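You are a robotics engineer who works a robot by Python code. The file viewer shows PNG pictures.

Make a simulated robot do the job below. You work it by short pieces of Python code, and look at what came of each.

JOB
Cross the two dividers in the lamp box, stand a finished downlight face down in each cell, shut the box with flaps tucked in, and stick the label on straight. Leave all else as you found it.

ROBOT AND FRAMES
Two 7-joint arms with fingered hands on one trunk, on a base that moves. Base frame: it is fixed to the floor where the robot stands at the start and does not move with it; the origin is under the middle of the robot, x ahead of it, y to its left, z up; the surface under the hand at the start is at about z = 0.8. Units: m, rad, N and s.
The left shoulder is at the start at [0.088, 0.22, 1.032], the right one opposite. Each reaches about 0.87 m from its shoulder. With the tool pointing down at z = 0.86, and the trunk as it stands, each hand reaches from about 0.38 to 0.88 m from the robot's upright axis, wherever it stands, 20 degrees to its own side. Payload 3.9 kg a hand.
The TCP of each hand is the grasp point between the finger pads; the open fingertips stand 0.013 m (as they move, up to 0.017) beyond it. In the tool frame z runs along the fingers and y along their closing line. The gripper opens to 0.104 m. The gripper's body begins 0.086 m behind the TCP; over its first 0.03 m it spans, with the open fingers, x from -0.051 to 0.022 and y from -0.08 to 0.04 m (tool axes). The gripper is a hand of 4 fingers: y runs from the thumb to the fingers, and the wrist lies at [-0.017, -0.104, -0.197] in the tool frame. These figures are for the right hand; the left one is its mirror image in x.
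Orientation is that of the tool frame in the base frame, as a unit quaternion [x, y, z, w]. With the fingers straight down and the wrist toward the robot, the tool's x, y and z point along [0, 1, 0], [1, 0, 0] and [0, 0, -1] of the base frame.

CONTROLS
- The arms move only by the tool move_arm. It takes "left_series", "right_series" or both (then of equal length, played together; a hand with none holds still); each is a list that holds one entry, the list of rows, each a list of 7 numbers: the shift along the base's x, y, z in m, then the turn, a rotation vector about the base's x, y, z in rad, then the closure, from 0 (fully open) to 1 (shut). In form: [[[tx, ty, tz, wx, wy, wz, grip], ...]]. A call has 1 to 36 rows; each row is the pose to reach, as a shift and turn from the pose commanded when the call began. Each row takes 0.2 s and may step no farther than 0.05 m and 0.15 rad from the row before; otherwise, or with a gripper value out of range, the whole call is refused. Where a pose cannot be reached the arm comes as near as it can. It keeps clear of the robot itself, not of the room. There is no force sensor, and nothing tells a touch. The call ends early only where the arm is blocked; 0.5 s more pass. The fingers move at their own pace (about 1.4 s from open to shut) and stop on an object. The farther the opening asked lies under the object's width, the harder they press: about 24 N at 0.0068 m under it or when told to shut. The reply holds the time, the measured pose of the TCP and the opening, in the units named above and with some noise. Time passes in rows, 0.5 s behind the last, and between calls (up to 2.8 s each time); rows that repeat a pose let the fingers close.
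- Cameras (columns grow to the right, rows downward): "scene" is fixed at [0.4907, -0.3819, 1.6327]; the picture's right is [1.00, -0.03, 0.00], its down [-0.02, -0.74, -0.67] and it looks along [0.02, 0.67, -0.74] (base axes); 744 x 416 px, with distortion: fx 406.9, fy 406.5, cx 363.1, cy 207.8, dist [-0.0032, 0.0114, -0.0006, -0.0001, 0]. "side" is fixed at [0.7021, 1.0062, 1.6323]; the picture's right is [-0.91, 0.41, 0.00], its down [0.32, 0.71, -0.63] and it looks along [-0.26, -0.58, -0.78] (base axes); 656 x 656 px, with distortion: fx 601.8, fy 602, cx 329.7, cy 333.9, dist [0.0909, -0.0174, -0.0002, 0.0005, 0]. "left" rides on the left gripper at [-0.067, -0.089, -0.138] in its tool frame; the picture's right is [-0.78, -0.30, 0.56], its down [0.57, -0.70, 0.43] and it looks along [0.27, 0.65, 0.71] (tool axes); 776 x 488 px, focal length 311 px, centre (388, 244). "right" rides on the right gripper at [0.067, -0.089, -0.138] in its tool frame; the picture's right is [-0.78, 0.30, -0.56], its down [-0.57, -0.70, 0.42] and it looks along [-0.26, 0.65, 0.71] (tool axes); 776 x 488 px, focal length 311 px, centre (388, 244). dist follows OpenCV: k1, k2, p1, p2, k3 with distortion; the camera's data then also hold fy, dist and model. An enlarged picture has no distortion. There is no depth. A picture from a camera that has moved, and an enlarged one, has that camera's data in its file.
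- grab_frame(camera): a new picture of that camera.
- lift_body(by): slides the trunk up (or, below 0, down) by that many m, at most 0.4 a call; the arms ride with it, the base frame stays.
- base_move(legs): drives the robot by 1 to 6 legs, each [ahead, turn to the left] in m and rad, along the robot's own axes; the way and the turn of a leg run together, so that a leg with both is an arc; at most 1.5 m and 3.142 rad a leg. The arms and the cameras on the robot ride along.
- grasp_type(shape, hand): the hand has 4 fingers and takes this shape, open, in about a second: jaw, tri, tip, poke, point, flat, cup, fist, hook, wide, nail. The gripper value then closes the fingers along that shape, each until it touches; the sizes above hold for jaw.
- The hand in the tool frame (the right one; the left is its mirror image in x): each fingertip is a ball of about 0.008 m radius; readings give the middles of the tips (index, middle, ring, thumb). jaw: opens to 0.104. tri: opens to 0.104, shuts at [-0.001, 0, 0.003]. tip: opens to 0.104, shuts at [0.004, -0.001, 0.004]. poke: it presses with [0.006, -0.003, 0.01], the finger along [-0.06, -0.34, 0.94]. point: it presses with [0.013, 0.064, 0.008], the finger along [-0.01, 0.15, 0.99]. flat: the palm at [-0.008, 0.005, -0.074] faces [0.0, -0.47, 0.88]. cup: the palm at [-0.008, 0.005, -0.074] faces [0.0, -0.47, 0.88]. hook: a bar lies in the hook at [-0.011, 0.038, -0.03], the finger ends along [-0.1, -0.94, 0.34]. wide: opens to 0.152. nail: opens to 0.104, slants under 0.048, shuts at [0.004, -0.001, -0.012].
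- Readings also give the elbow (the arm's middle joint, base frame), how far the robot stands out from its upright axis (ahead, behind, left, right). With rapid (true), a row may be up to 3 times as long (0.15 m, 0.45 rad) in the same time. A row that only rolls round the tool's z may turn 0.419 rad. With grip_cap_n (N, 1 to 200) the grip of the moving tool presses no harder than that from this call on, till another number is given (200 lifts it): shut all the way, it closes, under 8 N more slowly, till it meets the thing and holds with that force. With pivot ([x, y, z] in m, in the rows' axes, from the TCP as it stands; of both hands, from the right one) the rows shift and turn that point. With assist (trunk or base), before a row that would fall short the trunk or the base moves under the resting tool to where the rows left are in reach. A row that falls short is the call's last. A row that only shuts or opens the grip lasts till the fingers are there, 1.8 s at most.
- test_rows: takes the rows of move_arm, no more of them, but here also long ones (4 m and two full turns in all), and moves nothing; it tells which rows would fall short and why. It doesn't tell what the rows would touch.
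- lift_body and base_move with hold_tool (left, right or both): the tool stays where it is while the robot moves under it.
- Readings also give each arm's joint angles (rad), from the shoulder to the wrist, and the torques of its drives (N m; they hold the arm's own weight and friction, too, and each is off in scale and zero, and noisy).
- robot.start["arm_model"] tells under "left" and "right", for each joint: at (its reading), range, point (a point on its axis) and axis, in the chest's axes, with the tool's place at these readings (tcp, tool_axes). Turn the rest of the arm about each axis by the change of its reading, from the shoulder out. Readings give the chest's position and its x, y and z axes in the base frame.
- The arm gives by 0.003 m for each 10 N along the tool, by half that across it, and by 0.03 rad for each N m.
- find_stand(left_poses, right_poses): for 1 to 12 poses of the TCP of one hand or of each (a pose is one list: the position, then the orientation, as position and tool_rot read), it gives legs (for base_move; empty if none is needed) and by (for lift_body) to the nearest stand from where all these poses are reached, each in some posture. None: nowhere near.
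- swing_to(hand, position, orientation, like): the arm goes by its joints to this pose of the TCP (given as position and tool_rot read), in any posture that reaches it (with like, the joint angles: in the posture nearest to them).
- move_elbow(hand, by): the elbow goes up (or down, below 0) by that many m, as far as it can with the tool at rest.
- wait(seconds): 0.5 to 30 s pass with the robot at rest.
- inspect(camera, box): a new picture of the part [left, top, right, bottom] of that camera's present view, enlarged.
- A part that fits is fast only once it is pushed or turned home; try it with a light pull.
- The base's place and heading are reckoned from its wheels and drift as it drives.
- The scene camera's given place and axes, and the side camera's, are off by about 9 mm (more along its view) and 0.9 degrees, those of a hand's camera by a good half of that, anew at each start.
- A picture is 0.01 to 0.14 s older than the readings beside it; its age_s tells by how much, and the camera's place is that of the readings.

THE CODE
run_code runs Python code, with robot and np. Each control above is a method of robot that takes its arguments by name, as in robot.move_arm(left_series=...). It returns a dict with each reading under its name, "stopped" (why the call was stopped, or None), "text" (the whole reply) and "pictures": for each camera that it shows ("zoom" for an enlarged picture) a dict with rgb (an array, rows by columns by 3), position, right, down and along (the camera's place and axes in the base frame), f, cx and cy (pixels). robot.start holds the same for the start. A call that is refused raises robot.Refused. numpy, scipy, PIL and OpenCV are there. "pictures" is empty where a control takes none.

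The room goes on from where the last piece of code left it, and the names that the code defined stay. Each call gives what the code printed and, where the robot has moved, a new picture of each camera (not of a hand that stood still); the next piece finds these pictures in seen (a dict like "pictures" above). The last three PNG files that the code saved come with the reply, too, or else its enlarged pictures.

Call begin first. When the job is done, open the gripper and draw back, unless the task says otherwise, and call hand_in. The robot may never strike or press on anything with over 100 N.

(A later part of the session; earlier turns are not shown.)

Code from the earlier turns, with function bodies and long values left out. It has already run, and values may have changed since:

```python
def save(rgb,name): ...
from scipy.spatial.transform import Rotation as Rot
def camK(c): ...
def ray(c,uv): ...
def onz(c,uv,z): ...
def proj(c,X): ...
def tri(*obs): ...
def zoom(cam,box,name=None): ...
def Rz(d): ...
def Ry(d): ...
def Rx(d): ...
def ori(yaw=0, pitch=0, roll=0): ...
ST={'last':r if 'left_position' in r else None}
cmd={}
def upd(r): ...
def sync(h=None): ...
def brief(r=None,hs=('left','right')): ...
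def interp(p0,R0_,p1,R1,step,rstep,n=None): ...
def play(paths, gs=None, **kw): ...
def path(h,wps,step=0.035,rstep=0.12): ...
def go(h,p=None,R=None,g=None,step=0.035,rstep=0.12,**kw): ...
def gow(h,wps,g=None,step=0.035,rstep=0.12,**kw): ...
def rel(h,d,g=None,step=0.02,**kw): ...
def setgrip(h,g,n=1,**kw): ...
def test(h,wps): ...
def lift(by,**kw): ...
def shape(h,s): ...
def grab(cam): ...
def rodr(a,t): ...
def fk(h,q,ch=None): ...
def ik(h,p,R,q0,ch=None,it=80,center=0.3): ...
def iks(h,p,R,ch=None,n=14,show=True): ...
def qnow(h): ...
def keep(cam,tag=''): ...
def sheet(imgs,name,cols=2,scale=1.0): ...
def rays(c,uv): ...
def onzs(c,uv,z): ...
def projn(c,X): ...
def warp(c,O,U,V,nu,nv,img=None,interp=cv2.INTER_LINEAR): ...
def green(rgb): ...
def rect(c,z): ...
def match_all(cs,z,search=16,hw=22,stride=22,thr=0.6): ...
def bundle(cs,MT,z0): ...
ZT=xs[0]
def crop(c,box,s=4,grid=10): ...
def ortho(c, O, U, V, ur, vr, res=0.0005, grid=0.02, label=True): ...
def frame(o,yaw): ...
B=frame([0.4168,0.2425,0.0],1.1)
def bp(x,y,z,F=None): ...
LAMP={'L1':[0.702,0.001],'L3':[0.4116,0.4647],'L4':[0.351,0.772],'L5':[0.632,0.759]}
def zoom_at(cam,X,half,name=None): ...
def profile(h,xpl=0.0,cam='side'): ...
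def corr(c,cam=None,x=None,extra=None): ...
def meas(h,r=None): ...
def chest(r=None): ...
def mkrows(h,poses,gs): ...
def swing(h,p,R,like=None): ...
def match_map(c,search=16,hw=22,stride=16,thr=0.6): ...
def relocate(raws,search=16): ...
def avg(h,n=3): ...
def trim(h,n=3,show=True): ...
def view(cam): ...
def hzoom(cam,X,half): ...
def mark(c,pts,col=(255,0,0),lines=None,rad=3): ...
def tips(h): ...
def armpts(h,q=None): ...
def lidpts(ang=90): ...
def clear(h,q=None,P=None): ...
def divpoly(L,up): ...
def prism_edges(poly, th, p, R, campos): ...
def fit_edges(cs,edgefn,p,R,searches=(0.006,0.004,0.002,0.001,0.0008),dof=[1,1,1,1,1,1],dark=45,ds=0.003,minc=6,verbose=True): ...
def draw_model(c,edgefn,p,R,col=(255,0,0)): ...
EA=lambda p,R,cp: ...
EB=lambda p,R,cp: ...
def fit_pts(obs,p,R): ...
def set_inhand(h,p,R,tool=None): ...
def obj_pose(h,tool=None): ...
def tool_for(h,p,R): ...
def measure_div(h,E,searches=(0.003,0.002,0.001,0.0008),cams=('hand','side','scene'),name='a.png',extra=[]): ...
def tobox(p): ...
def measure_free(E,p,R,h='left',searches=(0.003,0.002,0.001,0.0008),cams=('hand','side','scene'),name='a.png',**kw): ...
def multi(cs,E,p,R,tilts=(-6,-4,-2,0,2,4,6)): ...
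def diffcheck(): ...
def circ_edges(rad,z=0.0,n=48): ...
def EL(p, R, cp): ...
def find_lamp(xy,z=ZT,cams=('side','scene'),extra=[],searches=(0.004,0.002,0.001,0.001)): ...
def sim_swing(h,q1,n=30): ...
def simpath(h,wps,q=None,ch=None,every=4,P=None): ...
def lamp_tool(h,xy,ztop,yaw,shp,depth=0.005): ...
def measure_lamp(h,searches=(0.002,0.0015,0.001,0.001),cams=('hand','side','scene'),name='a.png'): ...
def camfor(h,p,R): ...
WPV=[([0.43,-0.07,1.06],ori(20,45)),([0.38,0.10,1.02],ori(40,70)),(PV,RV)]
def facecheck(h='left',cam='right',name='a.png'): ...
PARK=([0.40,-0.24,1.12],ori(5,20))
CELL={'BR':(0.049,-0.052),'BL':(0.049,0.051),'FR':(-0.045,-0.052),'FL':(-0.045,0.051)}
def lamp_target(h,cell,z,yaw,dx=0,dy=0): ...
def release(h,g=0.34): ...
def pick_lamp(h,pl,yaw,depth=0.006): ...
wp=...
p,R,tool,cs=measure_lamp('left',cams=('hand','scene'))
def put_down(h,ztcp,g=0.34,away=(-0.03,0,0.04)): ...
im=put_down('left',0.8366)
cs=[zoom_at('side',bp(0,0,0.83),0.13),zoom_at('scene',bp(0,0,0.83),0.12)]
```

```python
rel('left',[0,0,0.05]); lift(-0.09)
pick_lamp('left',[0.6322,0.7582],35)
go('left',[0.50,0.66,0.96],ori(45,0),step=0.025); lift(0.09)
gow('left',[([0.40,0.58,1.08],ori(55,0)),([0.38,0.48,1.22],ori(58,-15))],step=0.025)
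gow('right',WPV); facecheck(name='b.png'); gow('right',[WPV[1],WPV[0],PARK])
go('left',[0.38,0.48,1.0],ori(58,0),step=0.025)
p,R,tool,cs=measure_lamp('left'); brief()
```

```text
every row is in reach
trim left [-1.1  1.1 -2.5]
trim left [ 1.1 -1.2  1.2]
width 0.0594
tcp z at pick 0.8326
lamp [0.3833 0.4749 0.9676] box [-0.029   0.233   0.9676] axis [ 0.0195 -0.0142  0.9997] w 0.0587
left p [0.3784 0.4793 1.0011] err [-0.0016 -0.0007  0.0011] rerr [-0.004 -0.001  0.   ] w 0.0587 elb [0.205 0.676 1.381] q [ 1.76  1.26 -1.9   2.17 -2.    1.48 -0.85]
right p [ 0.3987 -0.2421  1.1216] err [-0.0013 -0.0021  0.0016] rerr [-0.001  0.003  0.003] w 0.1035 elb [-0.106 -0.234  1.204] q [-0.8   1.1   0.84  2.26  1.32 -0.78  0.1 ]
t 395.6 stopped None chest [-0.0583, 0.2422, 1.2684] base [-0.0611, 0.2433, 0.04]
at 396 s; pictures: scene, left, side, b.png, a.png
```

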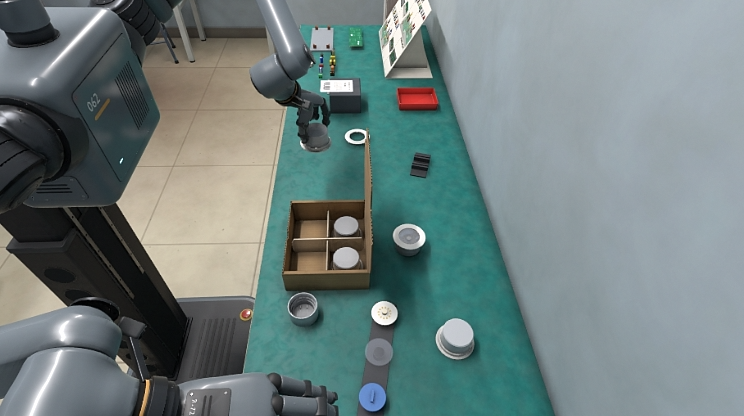

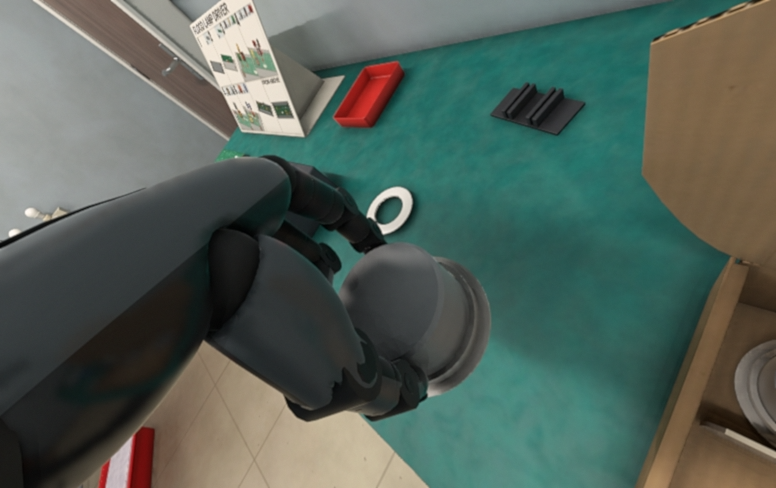

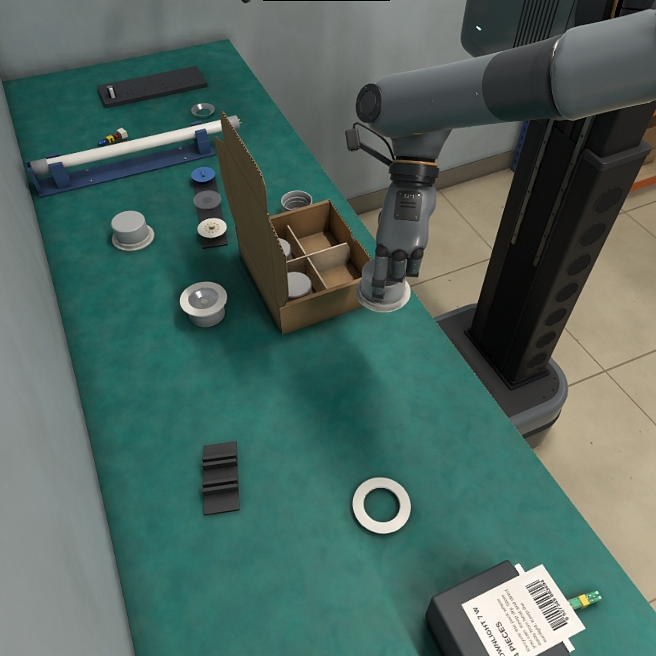

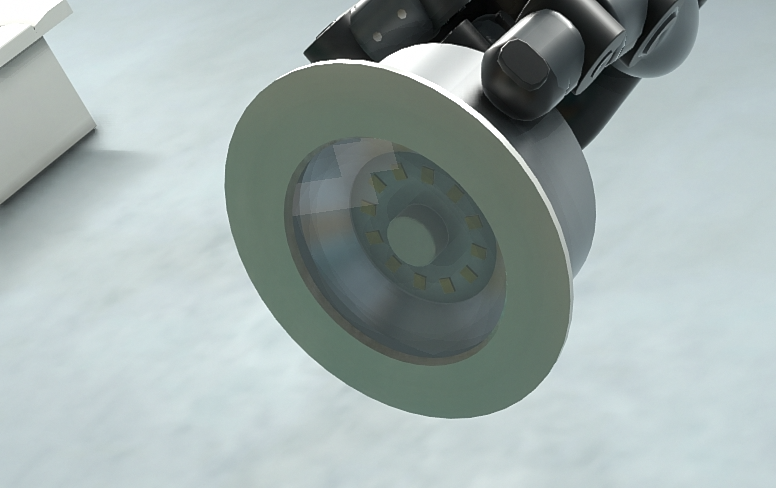

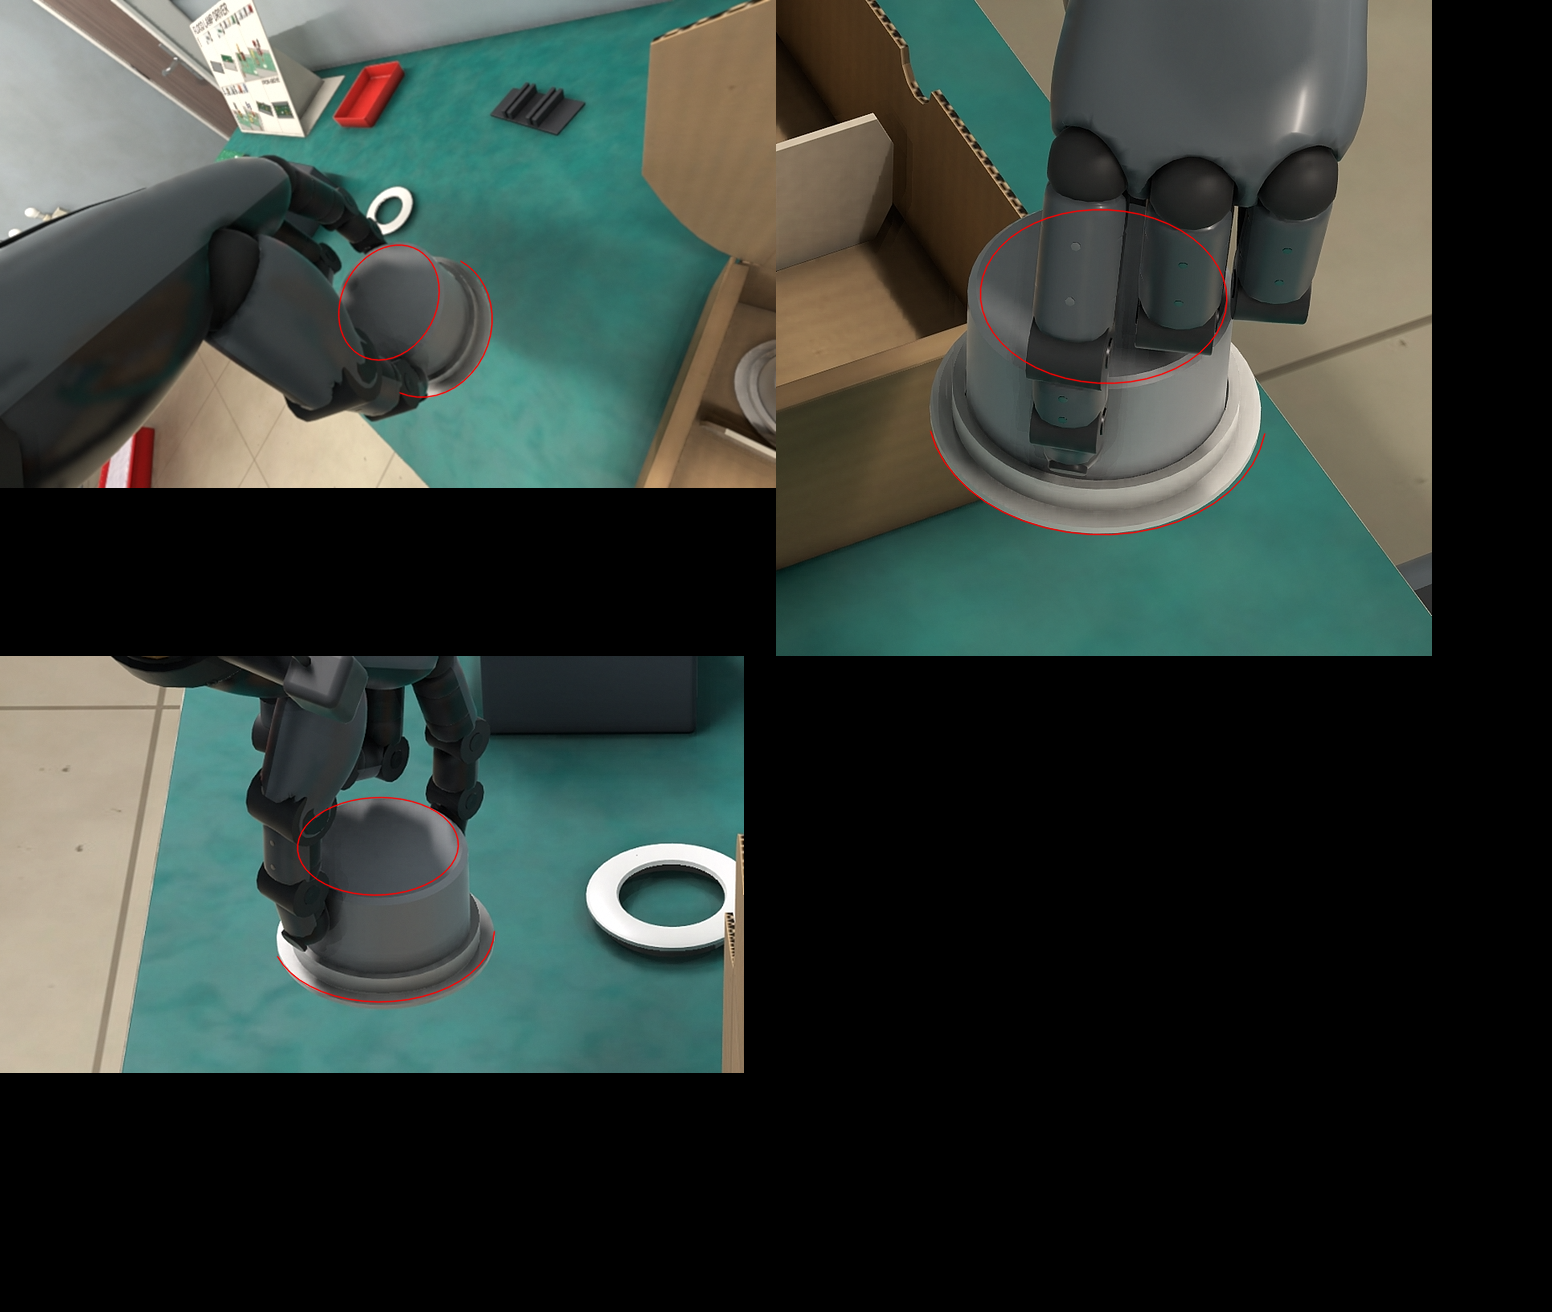

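```python
set_inhand('left',p,R,tool)
CELL['FL']=(-0.046,0.0495)
wp=[lamp_target('left','FL',0.93,58,dy=0.06),lamp_target('left','FL',0.90,58),lamp_target('left','FL',0.802,58)]
print(test('left',wp).split('\n')[0]); simpath('left',wp,every=0)
gow('left',wp[:2],step=0.025); trim('left'); go('left',*lamp_target('left','FL',0.875,58),step=0.01); trim('left')
cs=[view('left'),zoom_at('scene',obj_pose('left')[0],0.09),zoom_at('side',obj_pose('left')[0],0.09)]
sheet([ortho(c,bp(0,0,0.876),-B['ey'],B['ex'],(-0.13,0.03),(-0.12,0.03),res=0.0003,grid=0.01) for c in cs],'b.png',cols=3)
```

```text
every row is in reach
worst clear 0.107 margin 0.365426512231124
trim left [-0.8 -1.3 -0.5]
trim left [0.4 1.1 0.5]
at 403 s; pictures: scene, left, side, b.png
```

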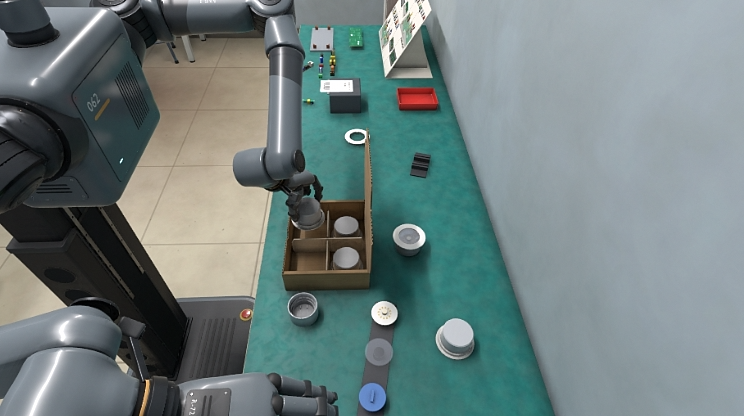

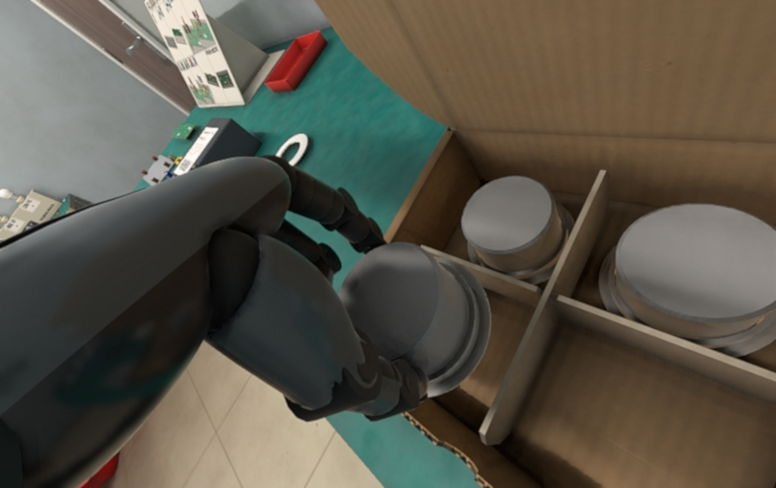

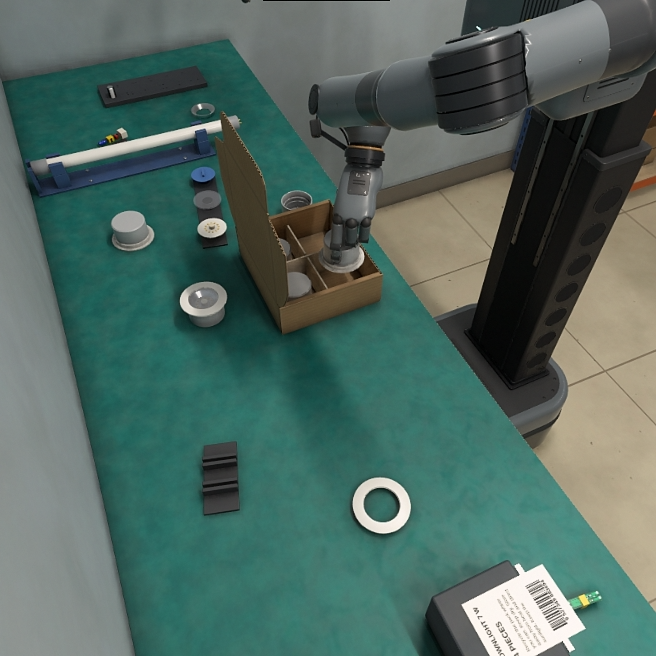

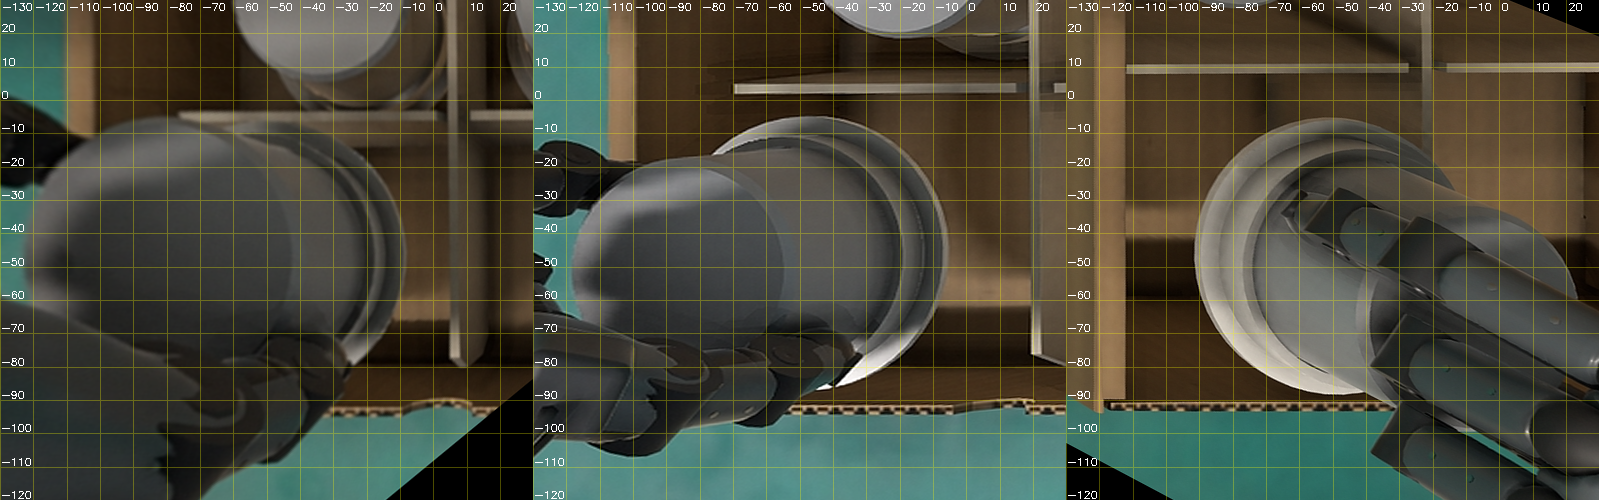

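```python
im=put_down('left',0.8345,away=(0,0,0.04))
gow('left',[([0.38,0.48,1.0],ori(50,0)),([0.40,0.72,1.14],ori(20,0))],g=0.2)
cs=[zoom_at('side',bp(0,0,0.83),0.13),zoom_at('scene',bp(0,0,0.83),0.12)]
sheet(im+[c['rgb'] for c in cs],'b.png')
pl=find_lamp(LAMP['L1'],cams=('side','scene'))
o=iks('left',[0.40,0.70,1.14],ori(-10,15))
for q,mg,pts in o: sim_swing('left',q)
gp,gR=lamp_tool('right',pl,0.840,-10,'tip',0.006)
o=iks('right',gp,gR)
for q,mg,pts in o: print(clear('right',q))
for yaw in (-58,58,122,-122): print(yaw); iks('right',bp(-0.046,-0.052,0.836),ori(yaw,0))
```

```text
trim left [-0.2 -1.8 -0.7]
left p [0.3637 0.2974 0.8372] err [-0.0005  0.0014  0.0027] rerr [0.007 0.001 0.006] w 0.0586 elb [0.31  0.491 1.246] q [ 1.45  0.41 -1.87  1.65 -2.07  1.52 -0.46]
t 407.9 stopped None chest [-0.0583, 0.242, 1.2685] base [-0.0611, 0.2433, 0.04]
0.0586
open 0.0706
fit n [35, 45] res mm 0.43 p [0.703  0.0006 0.7989] rpy [0. 0. 0.]
left [-0.33  1.01  0.66  2.25  1.28 -1.19  0.04] margin 0.26 elbow [-0.06  0.72  1.14]
left [2.23 0.26 2.32 2.28 2.05 1.47 0.83] margin 0.24 elbow [0.26 0.43 1.46]
left [ 0.83  2.36 -1.38  2.12 -0.04  0.28  1.83] margin 0.21 elbow [-0.07  0.7   1.43]
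left [-0.42  1.15  0.71  1.87 -1.58  1.06  2.82] margin 0.18 elbow [-0.06  0.73  1.18]
range [0.3984 0.3946 1.14   0.274 ] [0.5777 0.7207 1.449  0.384 ]
range [-0.313   0.2377  1.14    0.349 ] [0.4437 0.8835 1.5746 0.475 ]
range [0.3984 0.6598 1.14   0.349 ] [0.4404 0.7207 1.1883 0.391 ]
range [0.3984 0.5568 1.1349 0.237 ] [0.5335 0.7207 1.187  0.384 ]
right [ 0.83  0.51 -0.88  0.84  0.53 -0.78  0.84] margin 0.80 elbow [ 0.26 -0.06  1.12]
right [ 0.76  0.23 -0.22  0.73  0.1  -0.85  0.51] margin 0.63 elbow [ 0.25 -0.    1.09]
right [ 1.15  0.62 -1.54  0.51 -1.68  0.52 -2.63] margin 0.37 elbow [ 0.3  -0.06  1.19]
right [ 1.27 -0.16  2.03  0.92  2.22  0.56  2.36] margin 0.24 elbow [0.29 0.11 1.16]
[0.243 0.142 0.01  0.013 0.076 0.07 ]
[ 0.222  0.117 -0.004  0.02   0.076  0.07 ]
[0.242 0.168 0.112 0.066 0.076 0.07 ]
[0.175 0.09  0.036 0.066 0.076 0.07 ]
-58
right [-0.08 -0.16 -0.72  1.64 -0.82 -1.75  1.62] margin 0.24 elbow [0.02 0.08 0.99]
right [-0.16 -0.22 -0.48  1.94  2.22  1.7  -1.92] margin 0.18 elbow [-0.    0.1   0.99]
58
right [ 1.4   0.99 -1.96  1.88 -2.32  0.27 -2.41] margin 0.55 elbow [ 0.28 -0.14  1.28]
right [-0.04  0.4  -0.3   1.86 -2.39  1.16  2.47] margin 0.47 elbow [ 0.04 -0.08  1.  ]
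right [ 0.74  1.09 -1.5   2.11  0.45 -0.56  0.65] margin 0.40 elbow [ 0.19 -0.2   1.17]
right [ 0.23  0.85 -0.93  2.12  0.6  -0.87  0.12] margin 0.40 elbow [ 0.11 -0.17  1.07]
122
right [ 0.93  0.87 -1.44  1.44 -1.12  0.99  1.47] margin 1.02 elbow [ 0.25 -0.14  1.17]
right [ 0.68  0.82 -1.05  1.81  1.6  -1.18 -1.22] margin 0.70 elbow [ 0.21 -0.15  1.12]
right [ 1.86  0.37 -2.54  1.5  -2.66 -0.69 -2.37] margin 0.03 elbow [0.32 0.05 1.35]
-122
right [ 1.4   0.39 -1.88  1.22 -1.41  1.58  0.1 ] margin 0.43 elbow [0.32 0.02 1.23]
right [ 1.37  0.43 -1.79  1.62  1.69 -1.61 -2.68] margin 0.33 elbow [0.32 0.01 1.23]
at 416 s; pictures: scene, left, side, b.png, a.png
```

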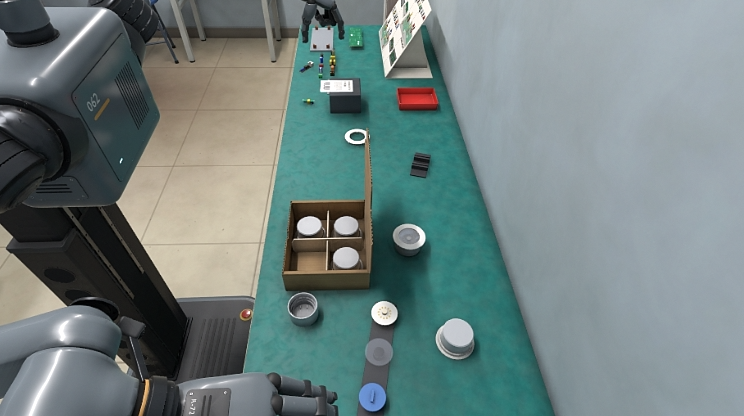

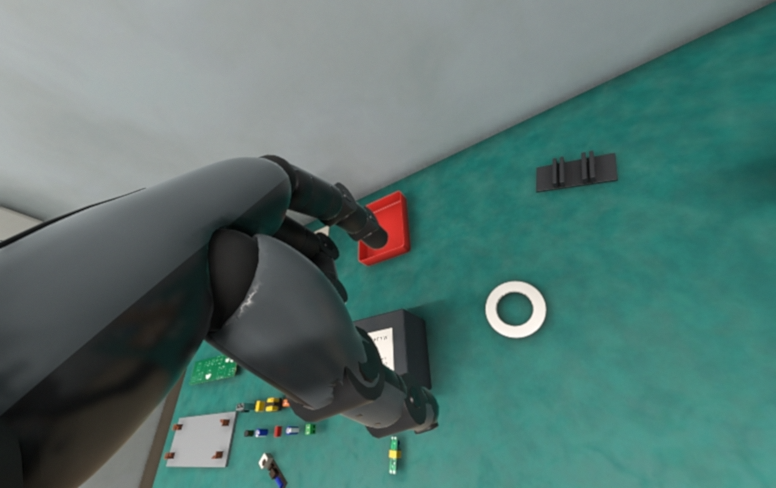

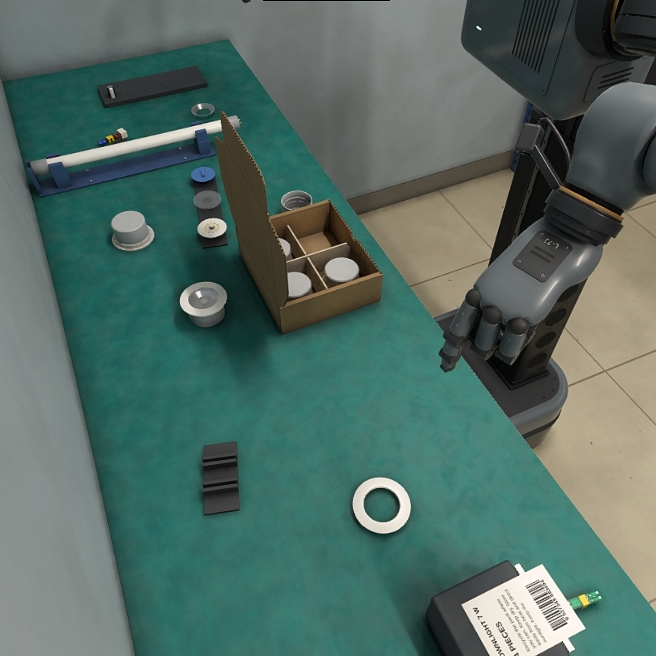

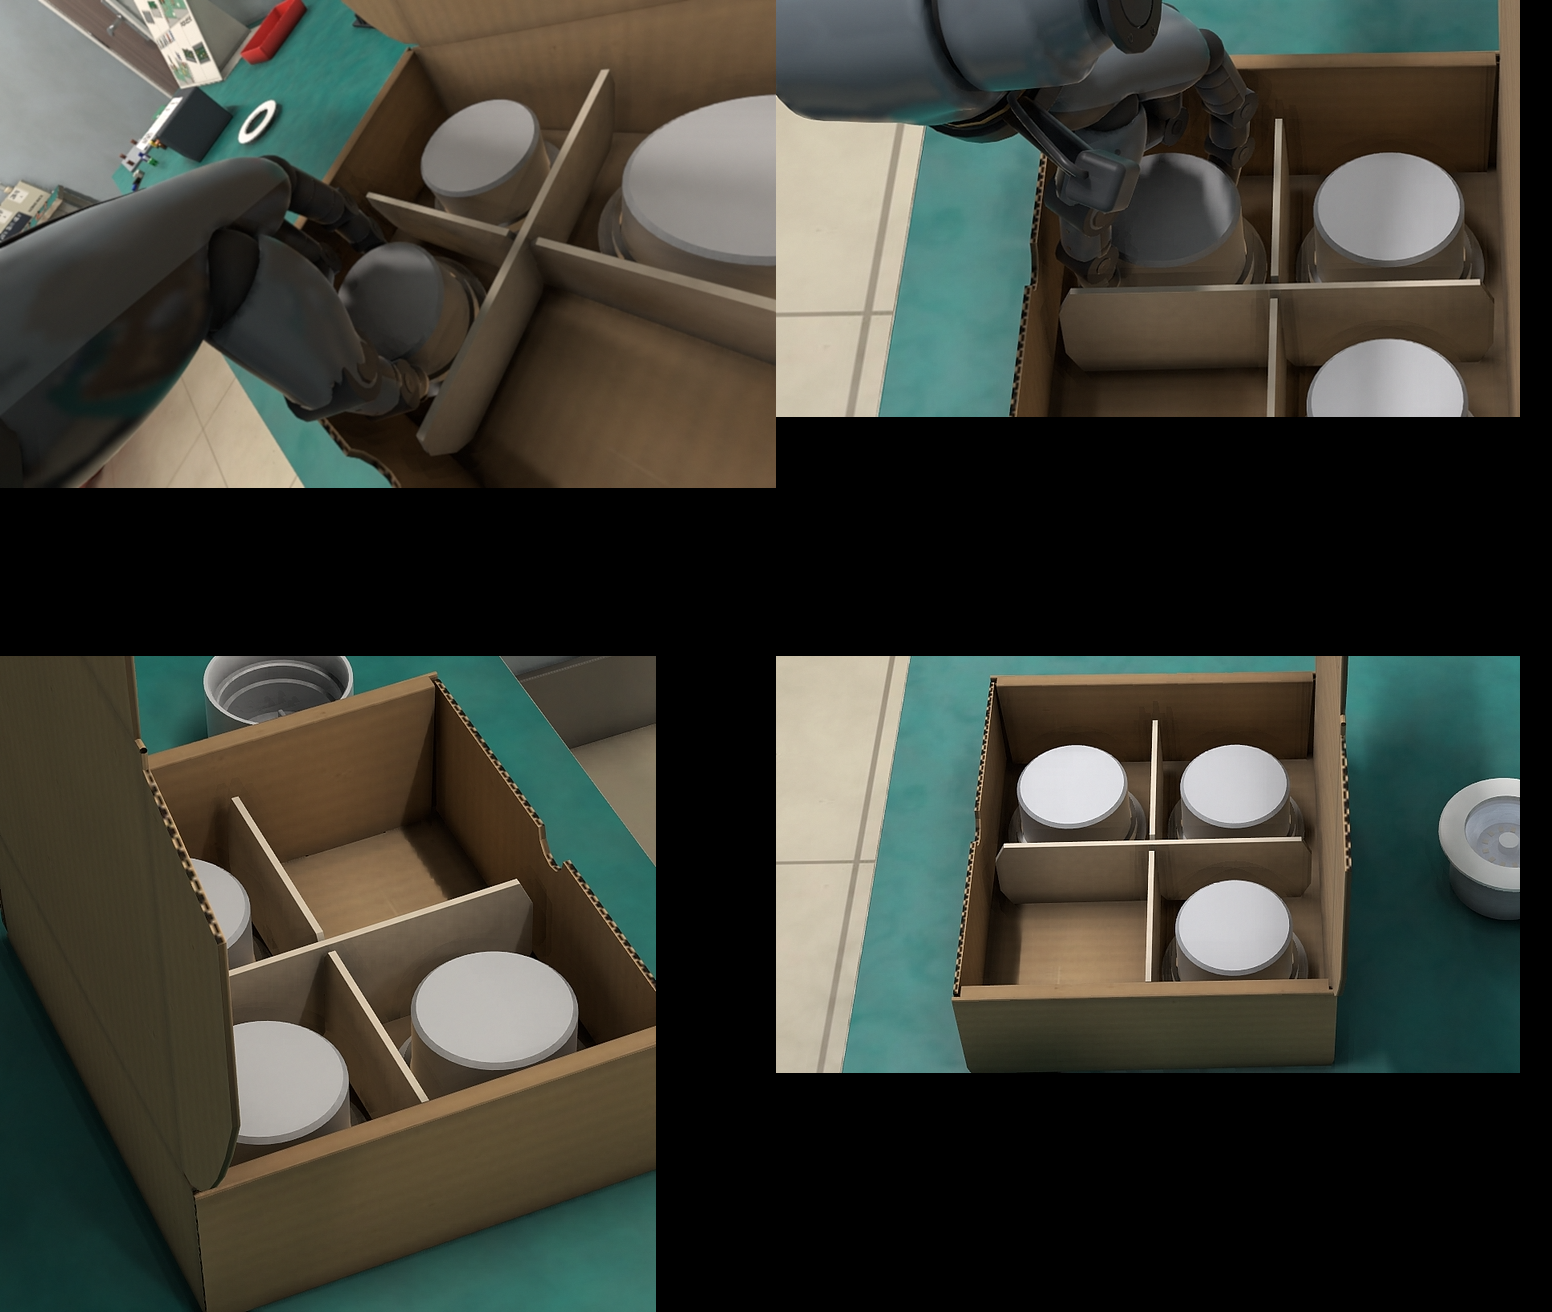

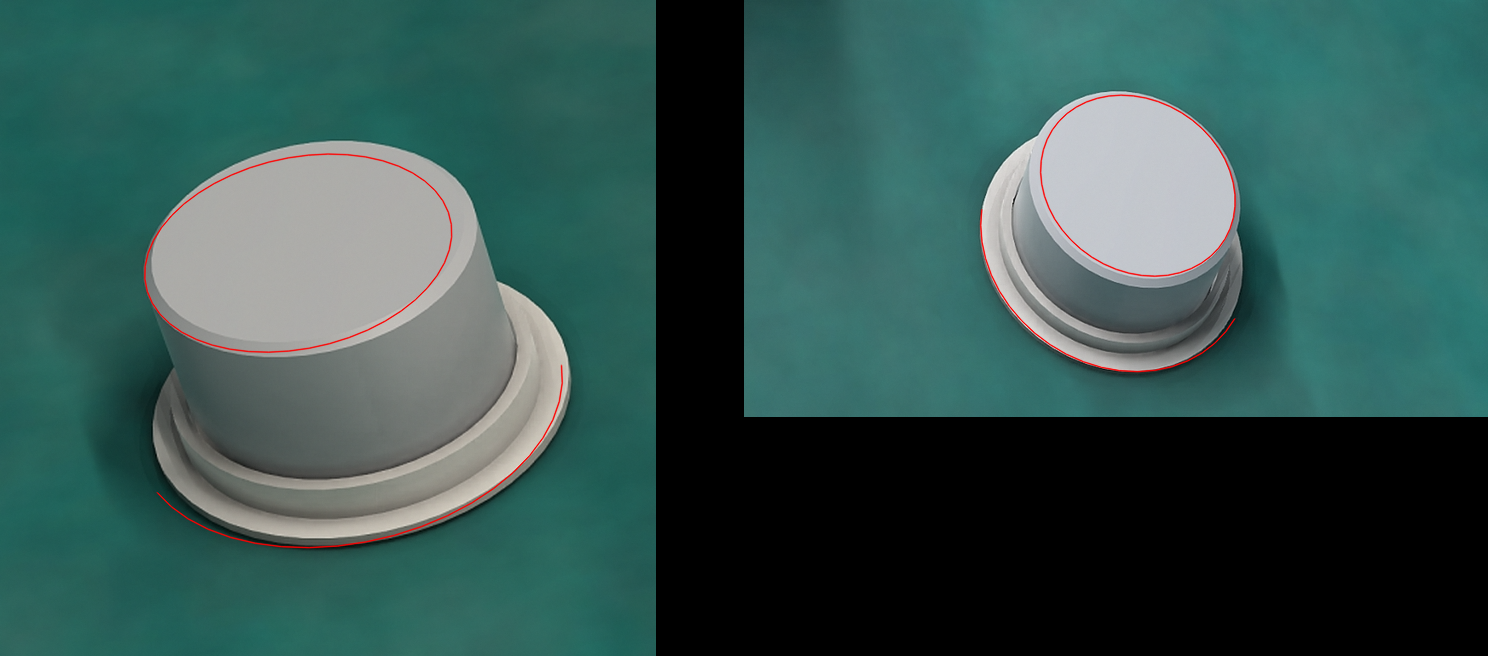

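```python
swing('left',[0.40,0.70,1.14],ori(-10,15),like=[-0.33,1.01,0.66,2.25,1.28,-1.19,0.04]); 
shape('right','tip'); setgrip('right',0.38); upd(robot.wait(seconds=1)); print(ST['last']['right_fingertips']); setgrip('right',0.2)
gp,gR=lamp_tool('right',[0.7025,0.001],0.840,35,'tip',0.006)
wp=[([0.55,-0.14,1.03],ori(25,0)),(gp+[0,-0.01,0.12],gR),(gp,gR)]
print(test('right',wp).split('\n')[0]); simpath('right',wp,every=2); brief()
```

```text
[[0.01, 0.0388, 0.0042], [-0.0106, -0.0035, -0.0462], [-0.0294, -0.0069, -0.0541], [0.0003, -0.0407, 0.0033]]
right hand would fall short: row 3 (row 3: the arm is stretched; short by 0.02 m and 0.0 rad; the last pose is in reach with the trunk moved by -0.05 m; with assist the robot looks for a place from which the rows are in reach)
[ 0.425 -0.223  1.105] e 0.000 mg 0.30 [-0.67  1.17  0.7   2.21  1.29 -0.82  0.11] [0.488 0.551 0.396 0.391 0.378 0.361]
[ 0.475 -0.19   1.075] e 0.000 mg 0.44 [-0.4   1.38  0.38  2.07  1.34 -0.83  0.1 ] [0.483 0.505 0.34  0.335 0.321 0.306]
[ 0.525 -0.157  1.045] e 0.000 mg 0.62 [ 0.14  1.51 -0.19  1.89  1.46 -0.83  0.04] [0.472 0.45  0.285 0.28  0.27  0.252]
[ 0.572 -0.122  1.019] e 0.000 mg 0.81 [ 0.48  1.29 -0.45  1.71  1.38 -0.97 -0.05] [0.454 0.378 0.236 0.231 0.228 0.203]
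[ 0.617 -0.086  0.997] e 0.000 mg 0.99 [ 0.65  1.11 -0.57  1.53  1.32 -1.   -0.11] [0.404 0.318 0.193 0.188 0.195 0.159]
[ 0.661 -0.05   0.976] e 0.000 mg 1.02 [ 0.8   0.93 -0.66  1.29  1.29 -0.99 -0.22] [0.341 0.256 0.161 0.156 0.175 0.125]
[ 0.706 -0.014  0.954] e 0.000 mg 0.89 [ 0.98  0.71 -0.72  0.93  1.32 -0.96 -0.4 ] [0.272 0.192 0.138 0.143 0.173 0.108]
[ 0.706 -0.009  0.894] e 0.000 mg 0.70 [ 0.97  0.6  -0.73  0.74  1.34 -0.87 -0.52] [0.246 0.161 0.103 0.112 0.161 0.094]
[ 0.706 -0.004  0.834] e 0.013 mg 0.22 [ 1.11  0.39 -0.86  0.25  1.64 -0.76 -0.85] [0.205 0.119 0.071 0.1   0.146 0.08 ]
worst clear 0.071 margin 0.21518451545088924
left p [0.4    0.7007 1.1391] err [ 0.      0.0007 -0.0009] rerr [-0.    -0.    -0.002] w 0.0834 elb [-0.078  0.734  1.179] q [-0.48  1.15  0.7   2.24  1.35 -1.04  0.07]
right p [ 0.3984 -0.242   1.1217] err [-0.0016 -0.002   0.0017] rerr [-0.001  0.003  0.003] w 0.0853 elb [-0.107 -0.235  1.205] q [-0.8   1.1   0.84  2.26  1.32 -0.78  0.1 ]
t 425.8 stopped None chest [-0.0578, 0.2425, 1.2686] base [-0.0612, 0.2434, 0.04]
at 426 s; pictures: scene, right, left, side
```

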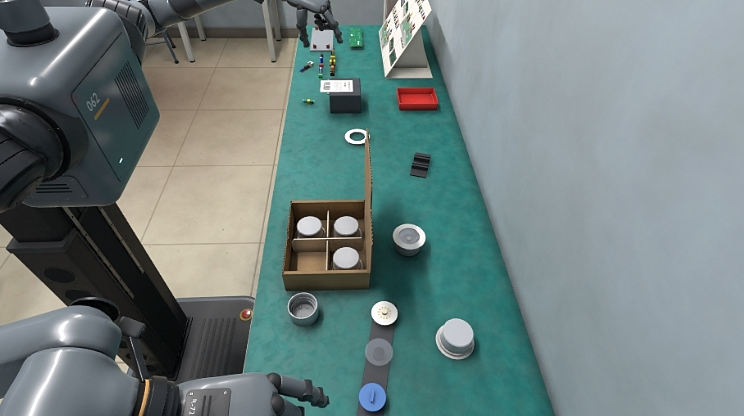

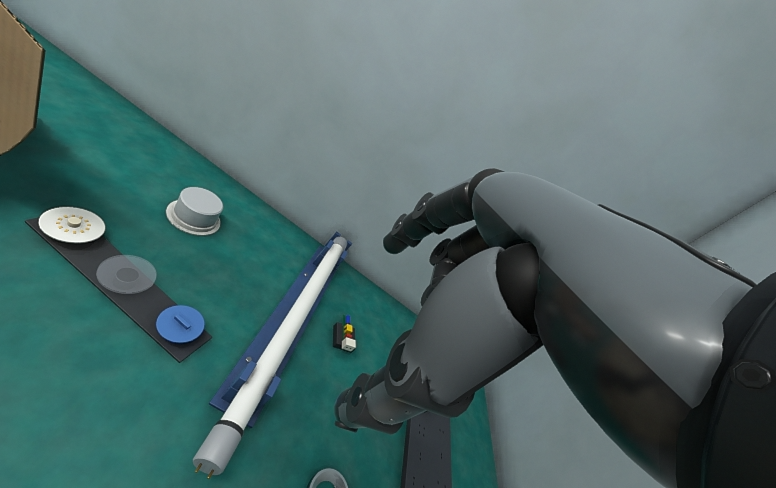

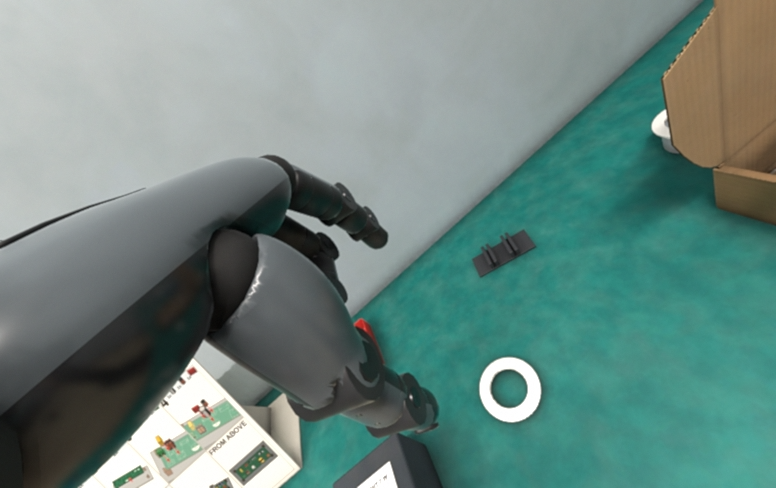

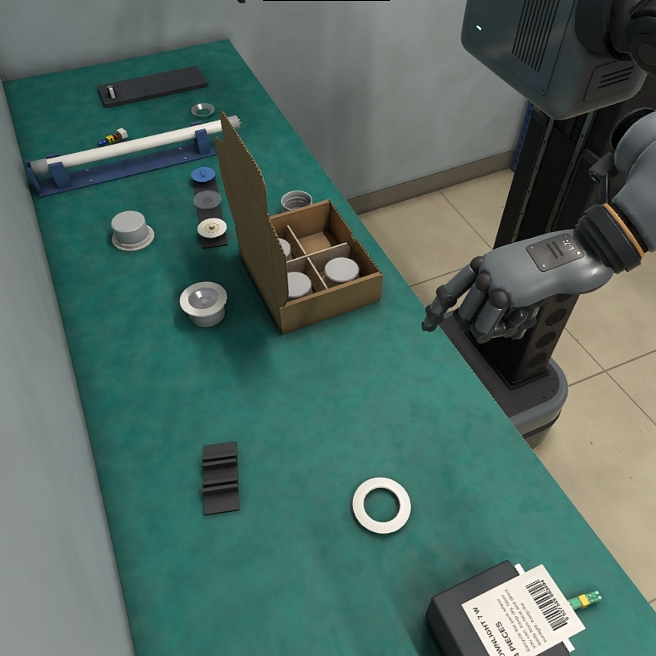

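```python
lift(-0.10)
gow('right',wp[:2]); print(clear('right')); brief(hs=['right'])
pl=find_lamp([0.7025,0.001],extra=[view('right')],cams=('side',))
```

```text
[0.249 0.17  0.127 0.14  0.173 0.109]
right p [ 0.7063 -0.0139  0.9534] err [ 0.0007 -0.0003 -0.0006] rerr [ 0.003 -0.004  0.001] w 0.0853 elb [ 0.283 -0.107  1.101] q [ 1.04  0.75 -0.56  1.03  1.24 -1.17 -0.32]
t 431.9 stopped None chest [-0.0586, 0.2431, 1.1677] base [-0.0612, 0.2434, 0.04]
fit n [34, 56] res mm 0.68 p [0.7023 0.0004 0.7989] rpy [0. 0. 0.]
at 432 s; pictures: scene, right, left, side, a.png
```

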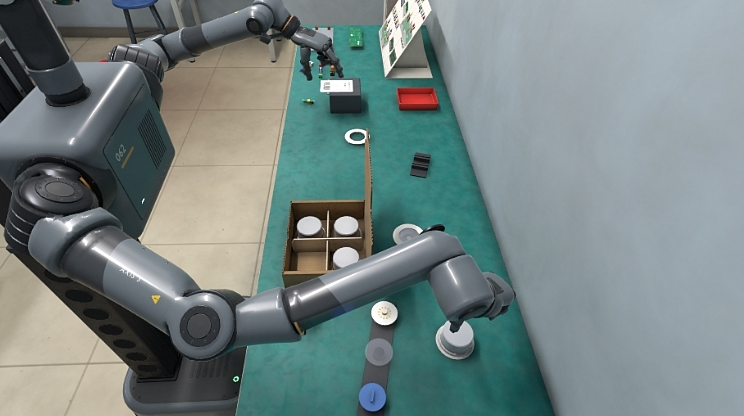

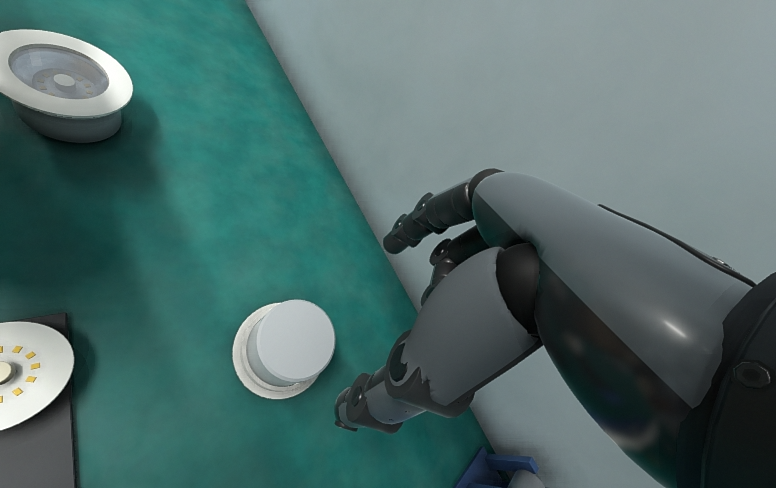

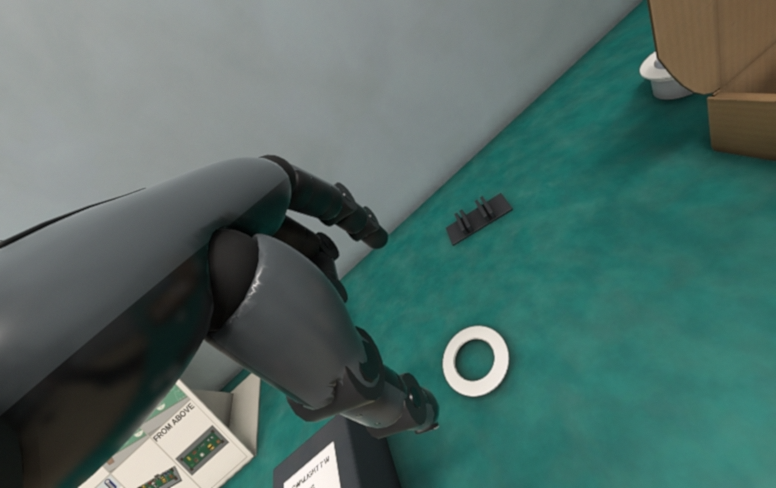

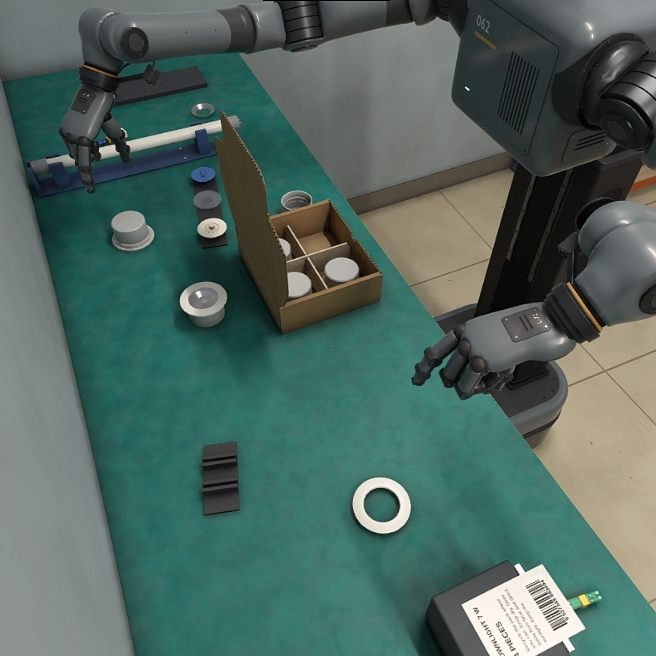

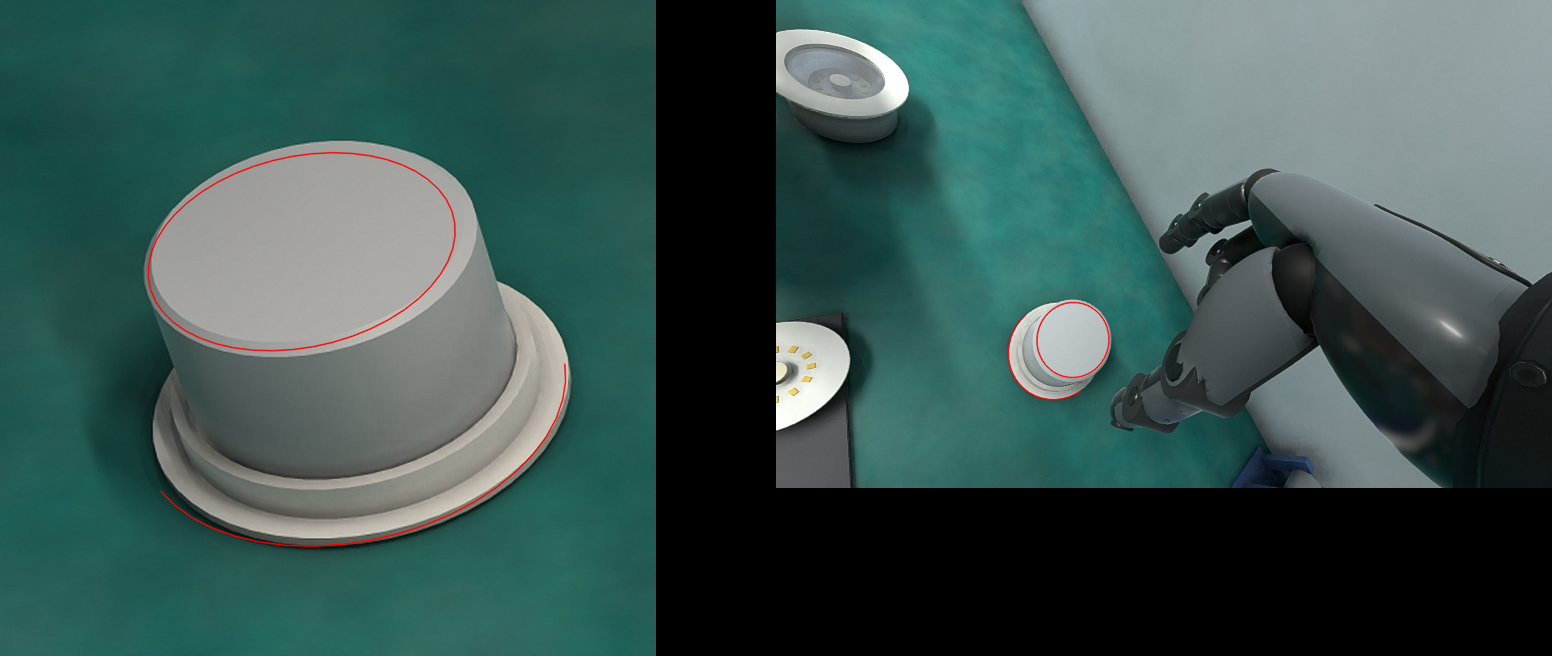

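```python
pick_lamp('right',[0.7022,0.0006],35)
go('right',[0.55,-0.10,0.96],ori(40,0),step=0.025); lift(0.10)
wpr=[([0.42,-0.05,1.10],ori(60,10)),([0.38,0.02,1.18],ori(85,25))]
print(test('right',wpr).split('\n')[0]); simpath('right',wpr,every=0)
def mir(p,yaw,pitch): return ([p[0],0.485-p[1],p[2]],ori(-yaw,pitch))
WPL=[mir([0.43,-0.07,1.06],20,45),mir([0.38,0.10,1.02],40,70),mir([0.37,0.24,1.02],45,80)]
print(test('left',WPL).split('\n')[0]); simpath('left',WPL,every=0); brief()
```

```text
every row is in reach
trim right [ 0.8 -0.7 -1. ]
trim right [ 1.   1.5 -1.8]
width 0.0586
tcp z at pick 0.8359
every row is in reach
worst clear 0.237 margin 0.3538366886335571
every row is in reach
worst clear 0.188 margin 0.08344495188696666
left p [0.4001 0.6997 1.1395] err [0. 0. 0.] rerr [0. 0. 0.] w 0.0834 elb [-0.077  0.732  1.179] q [-0.49  1.16  0.71  2.25  1.36 -1.04  0.08]
right p [ 0.5499 -0.1011  1.0609] err [0. 0. 0.] rerr [0. 0. 0.] w 0.0589 elb [ 0.139 -0.233  1.188] q [ 0.44  1.21 -0.22  1.75  1.49 -1.21 -0.29]
t 448.5 stopped None chest [-0.0586, 0.2425, 1.2654] base [-0.0612, 0.2434, 0.04]
at 448 s; pictures: scene, right, left, side
```

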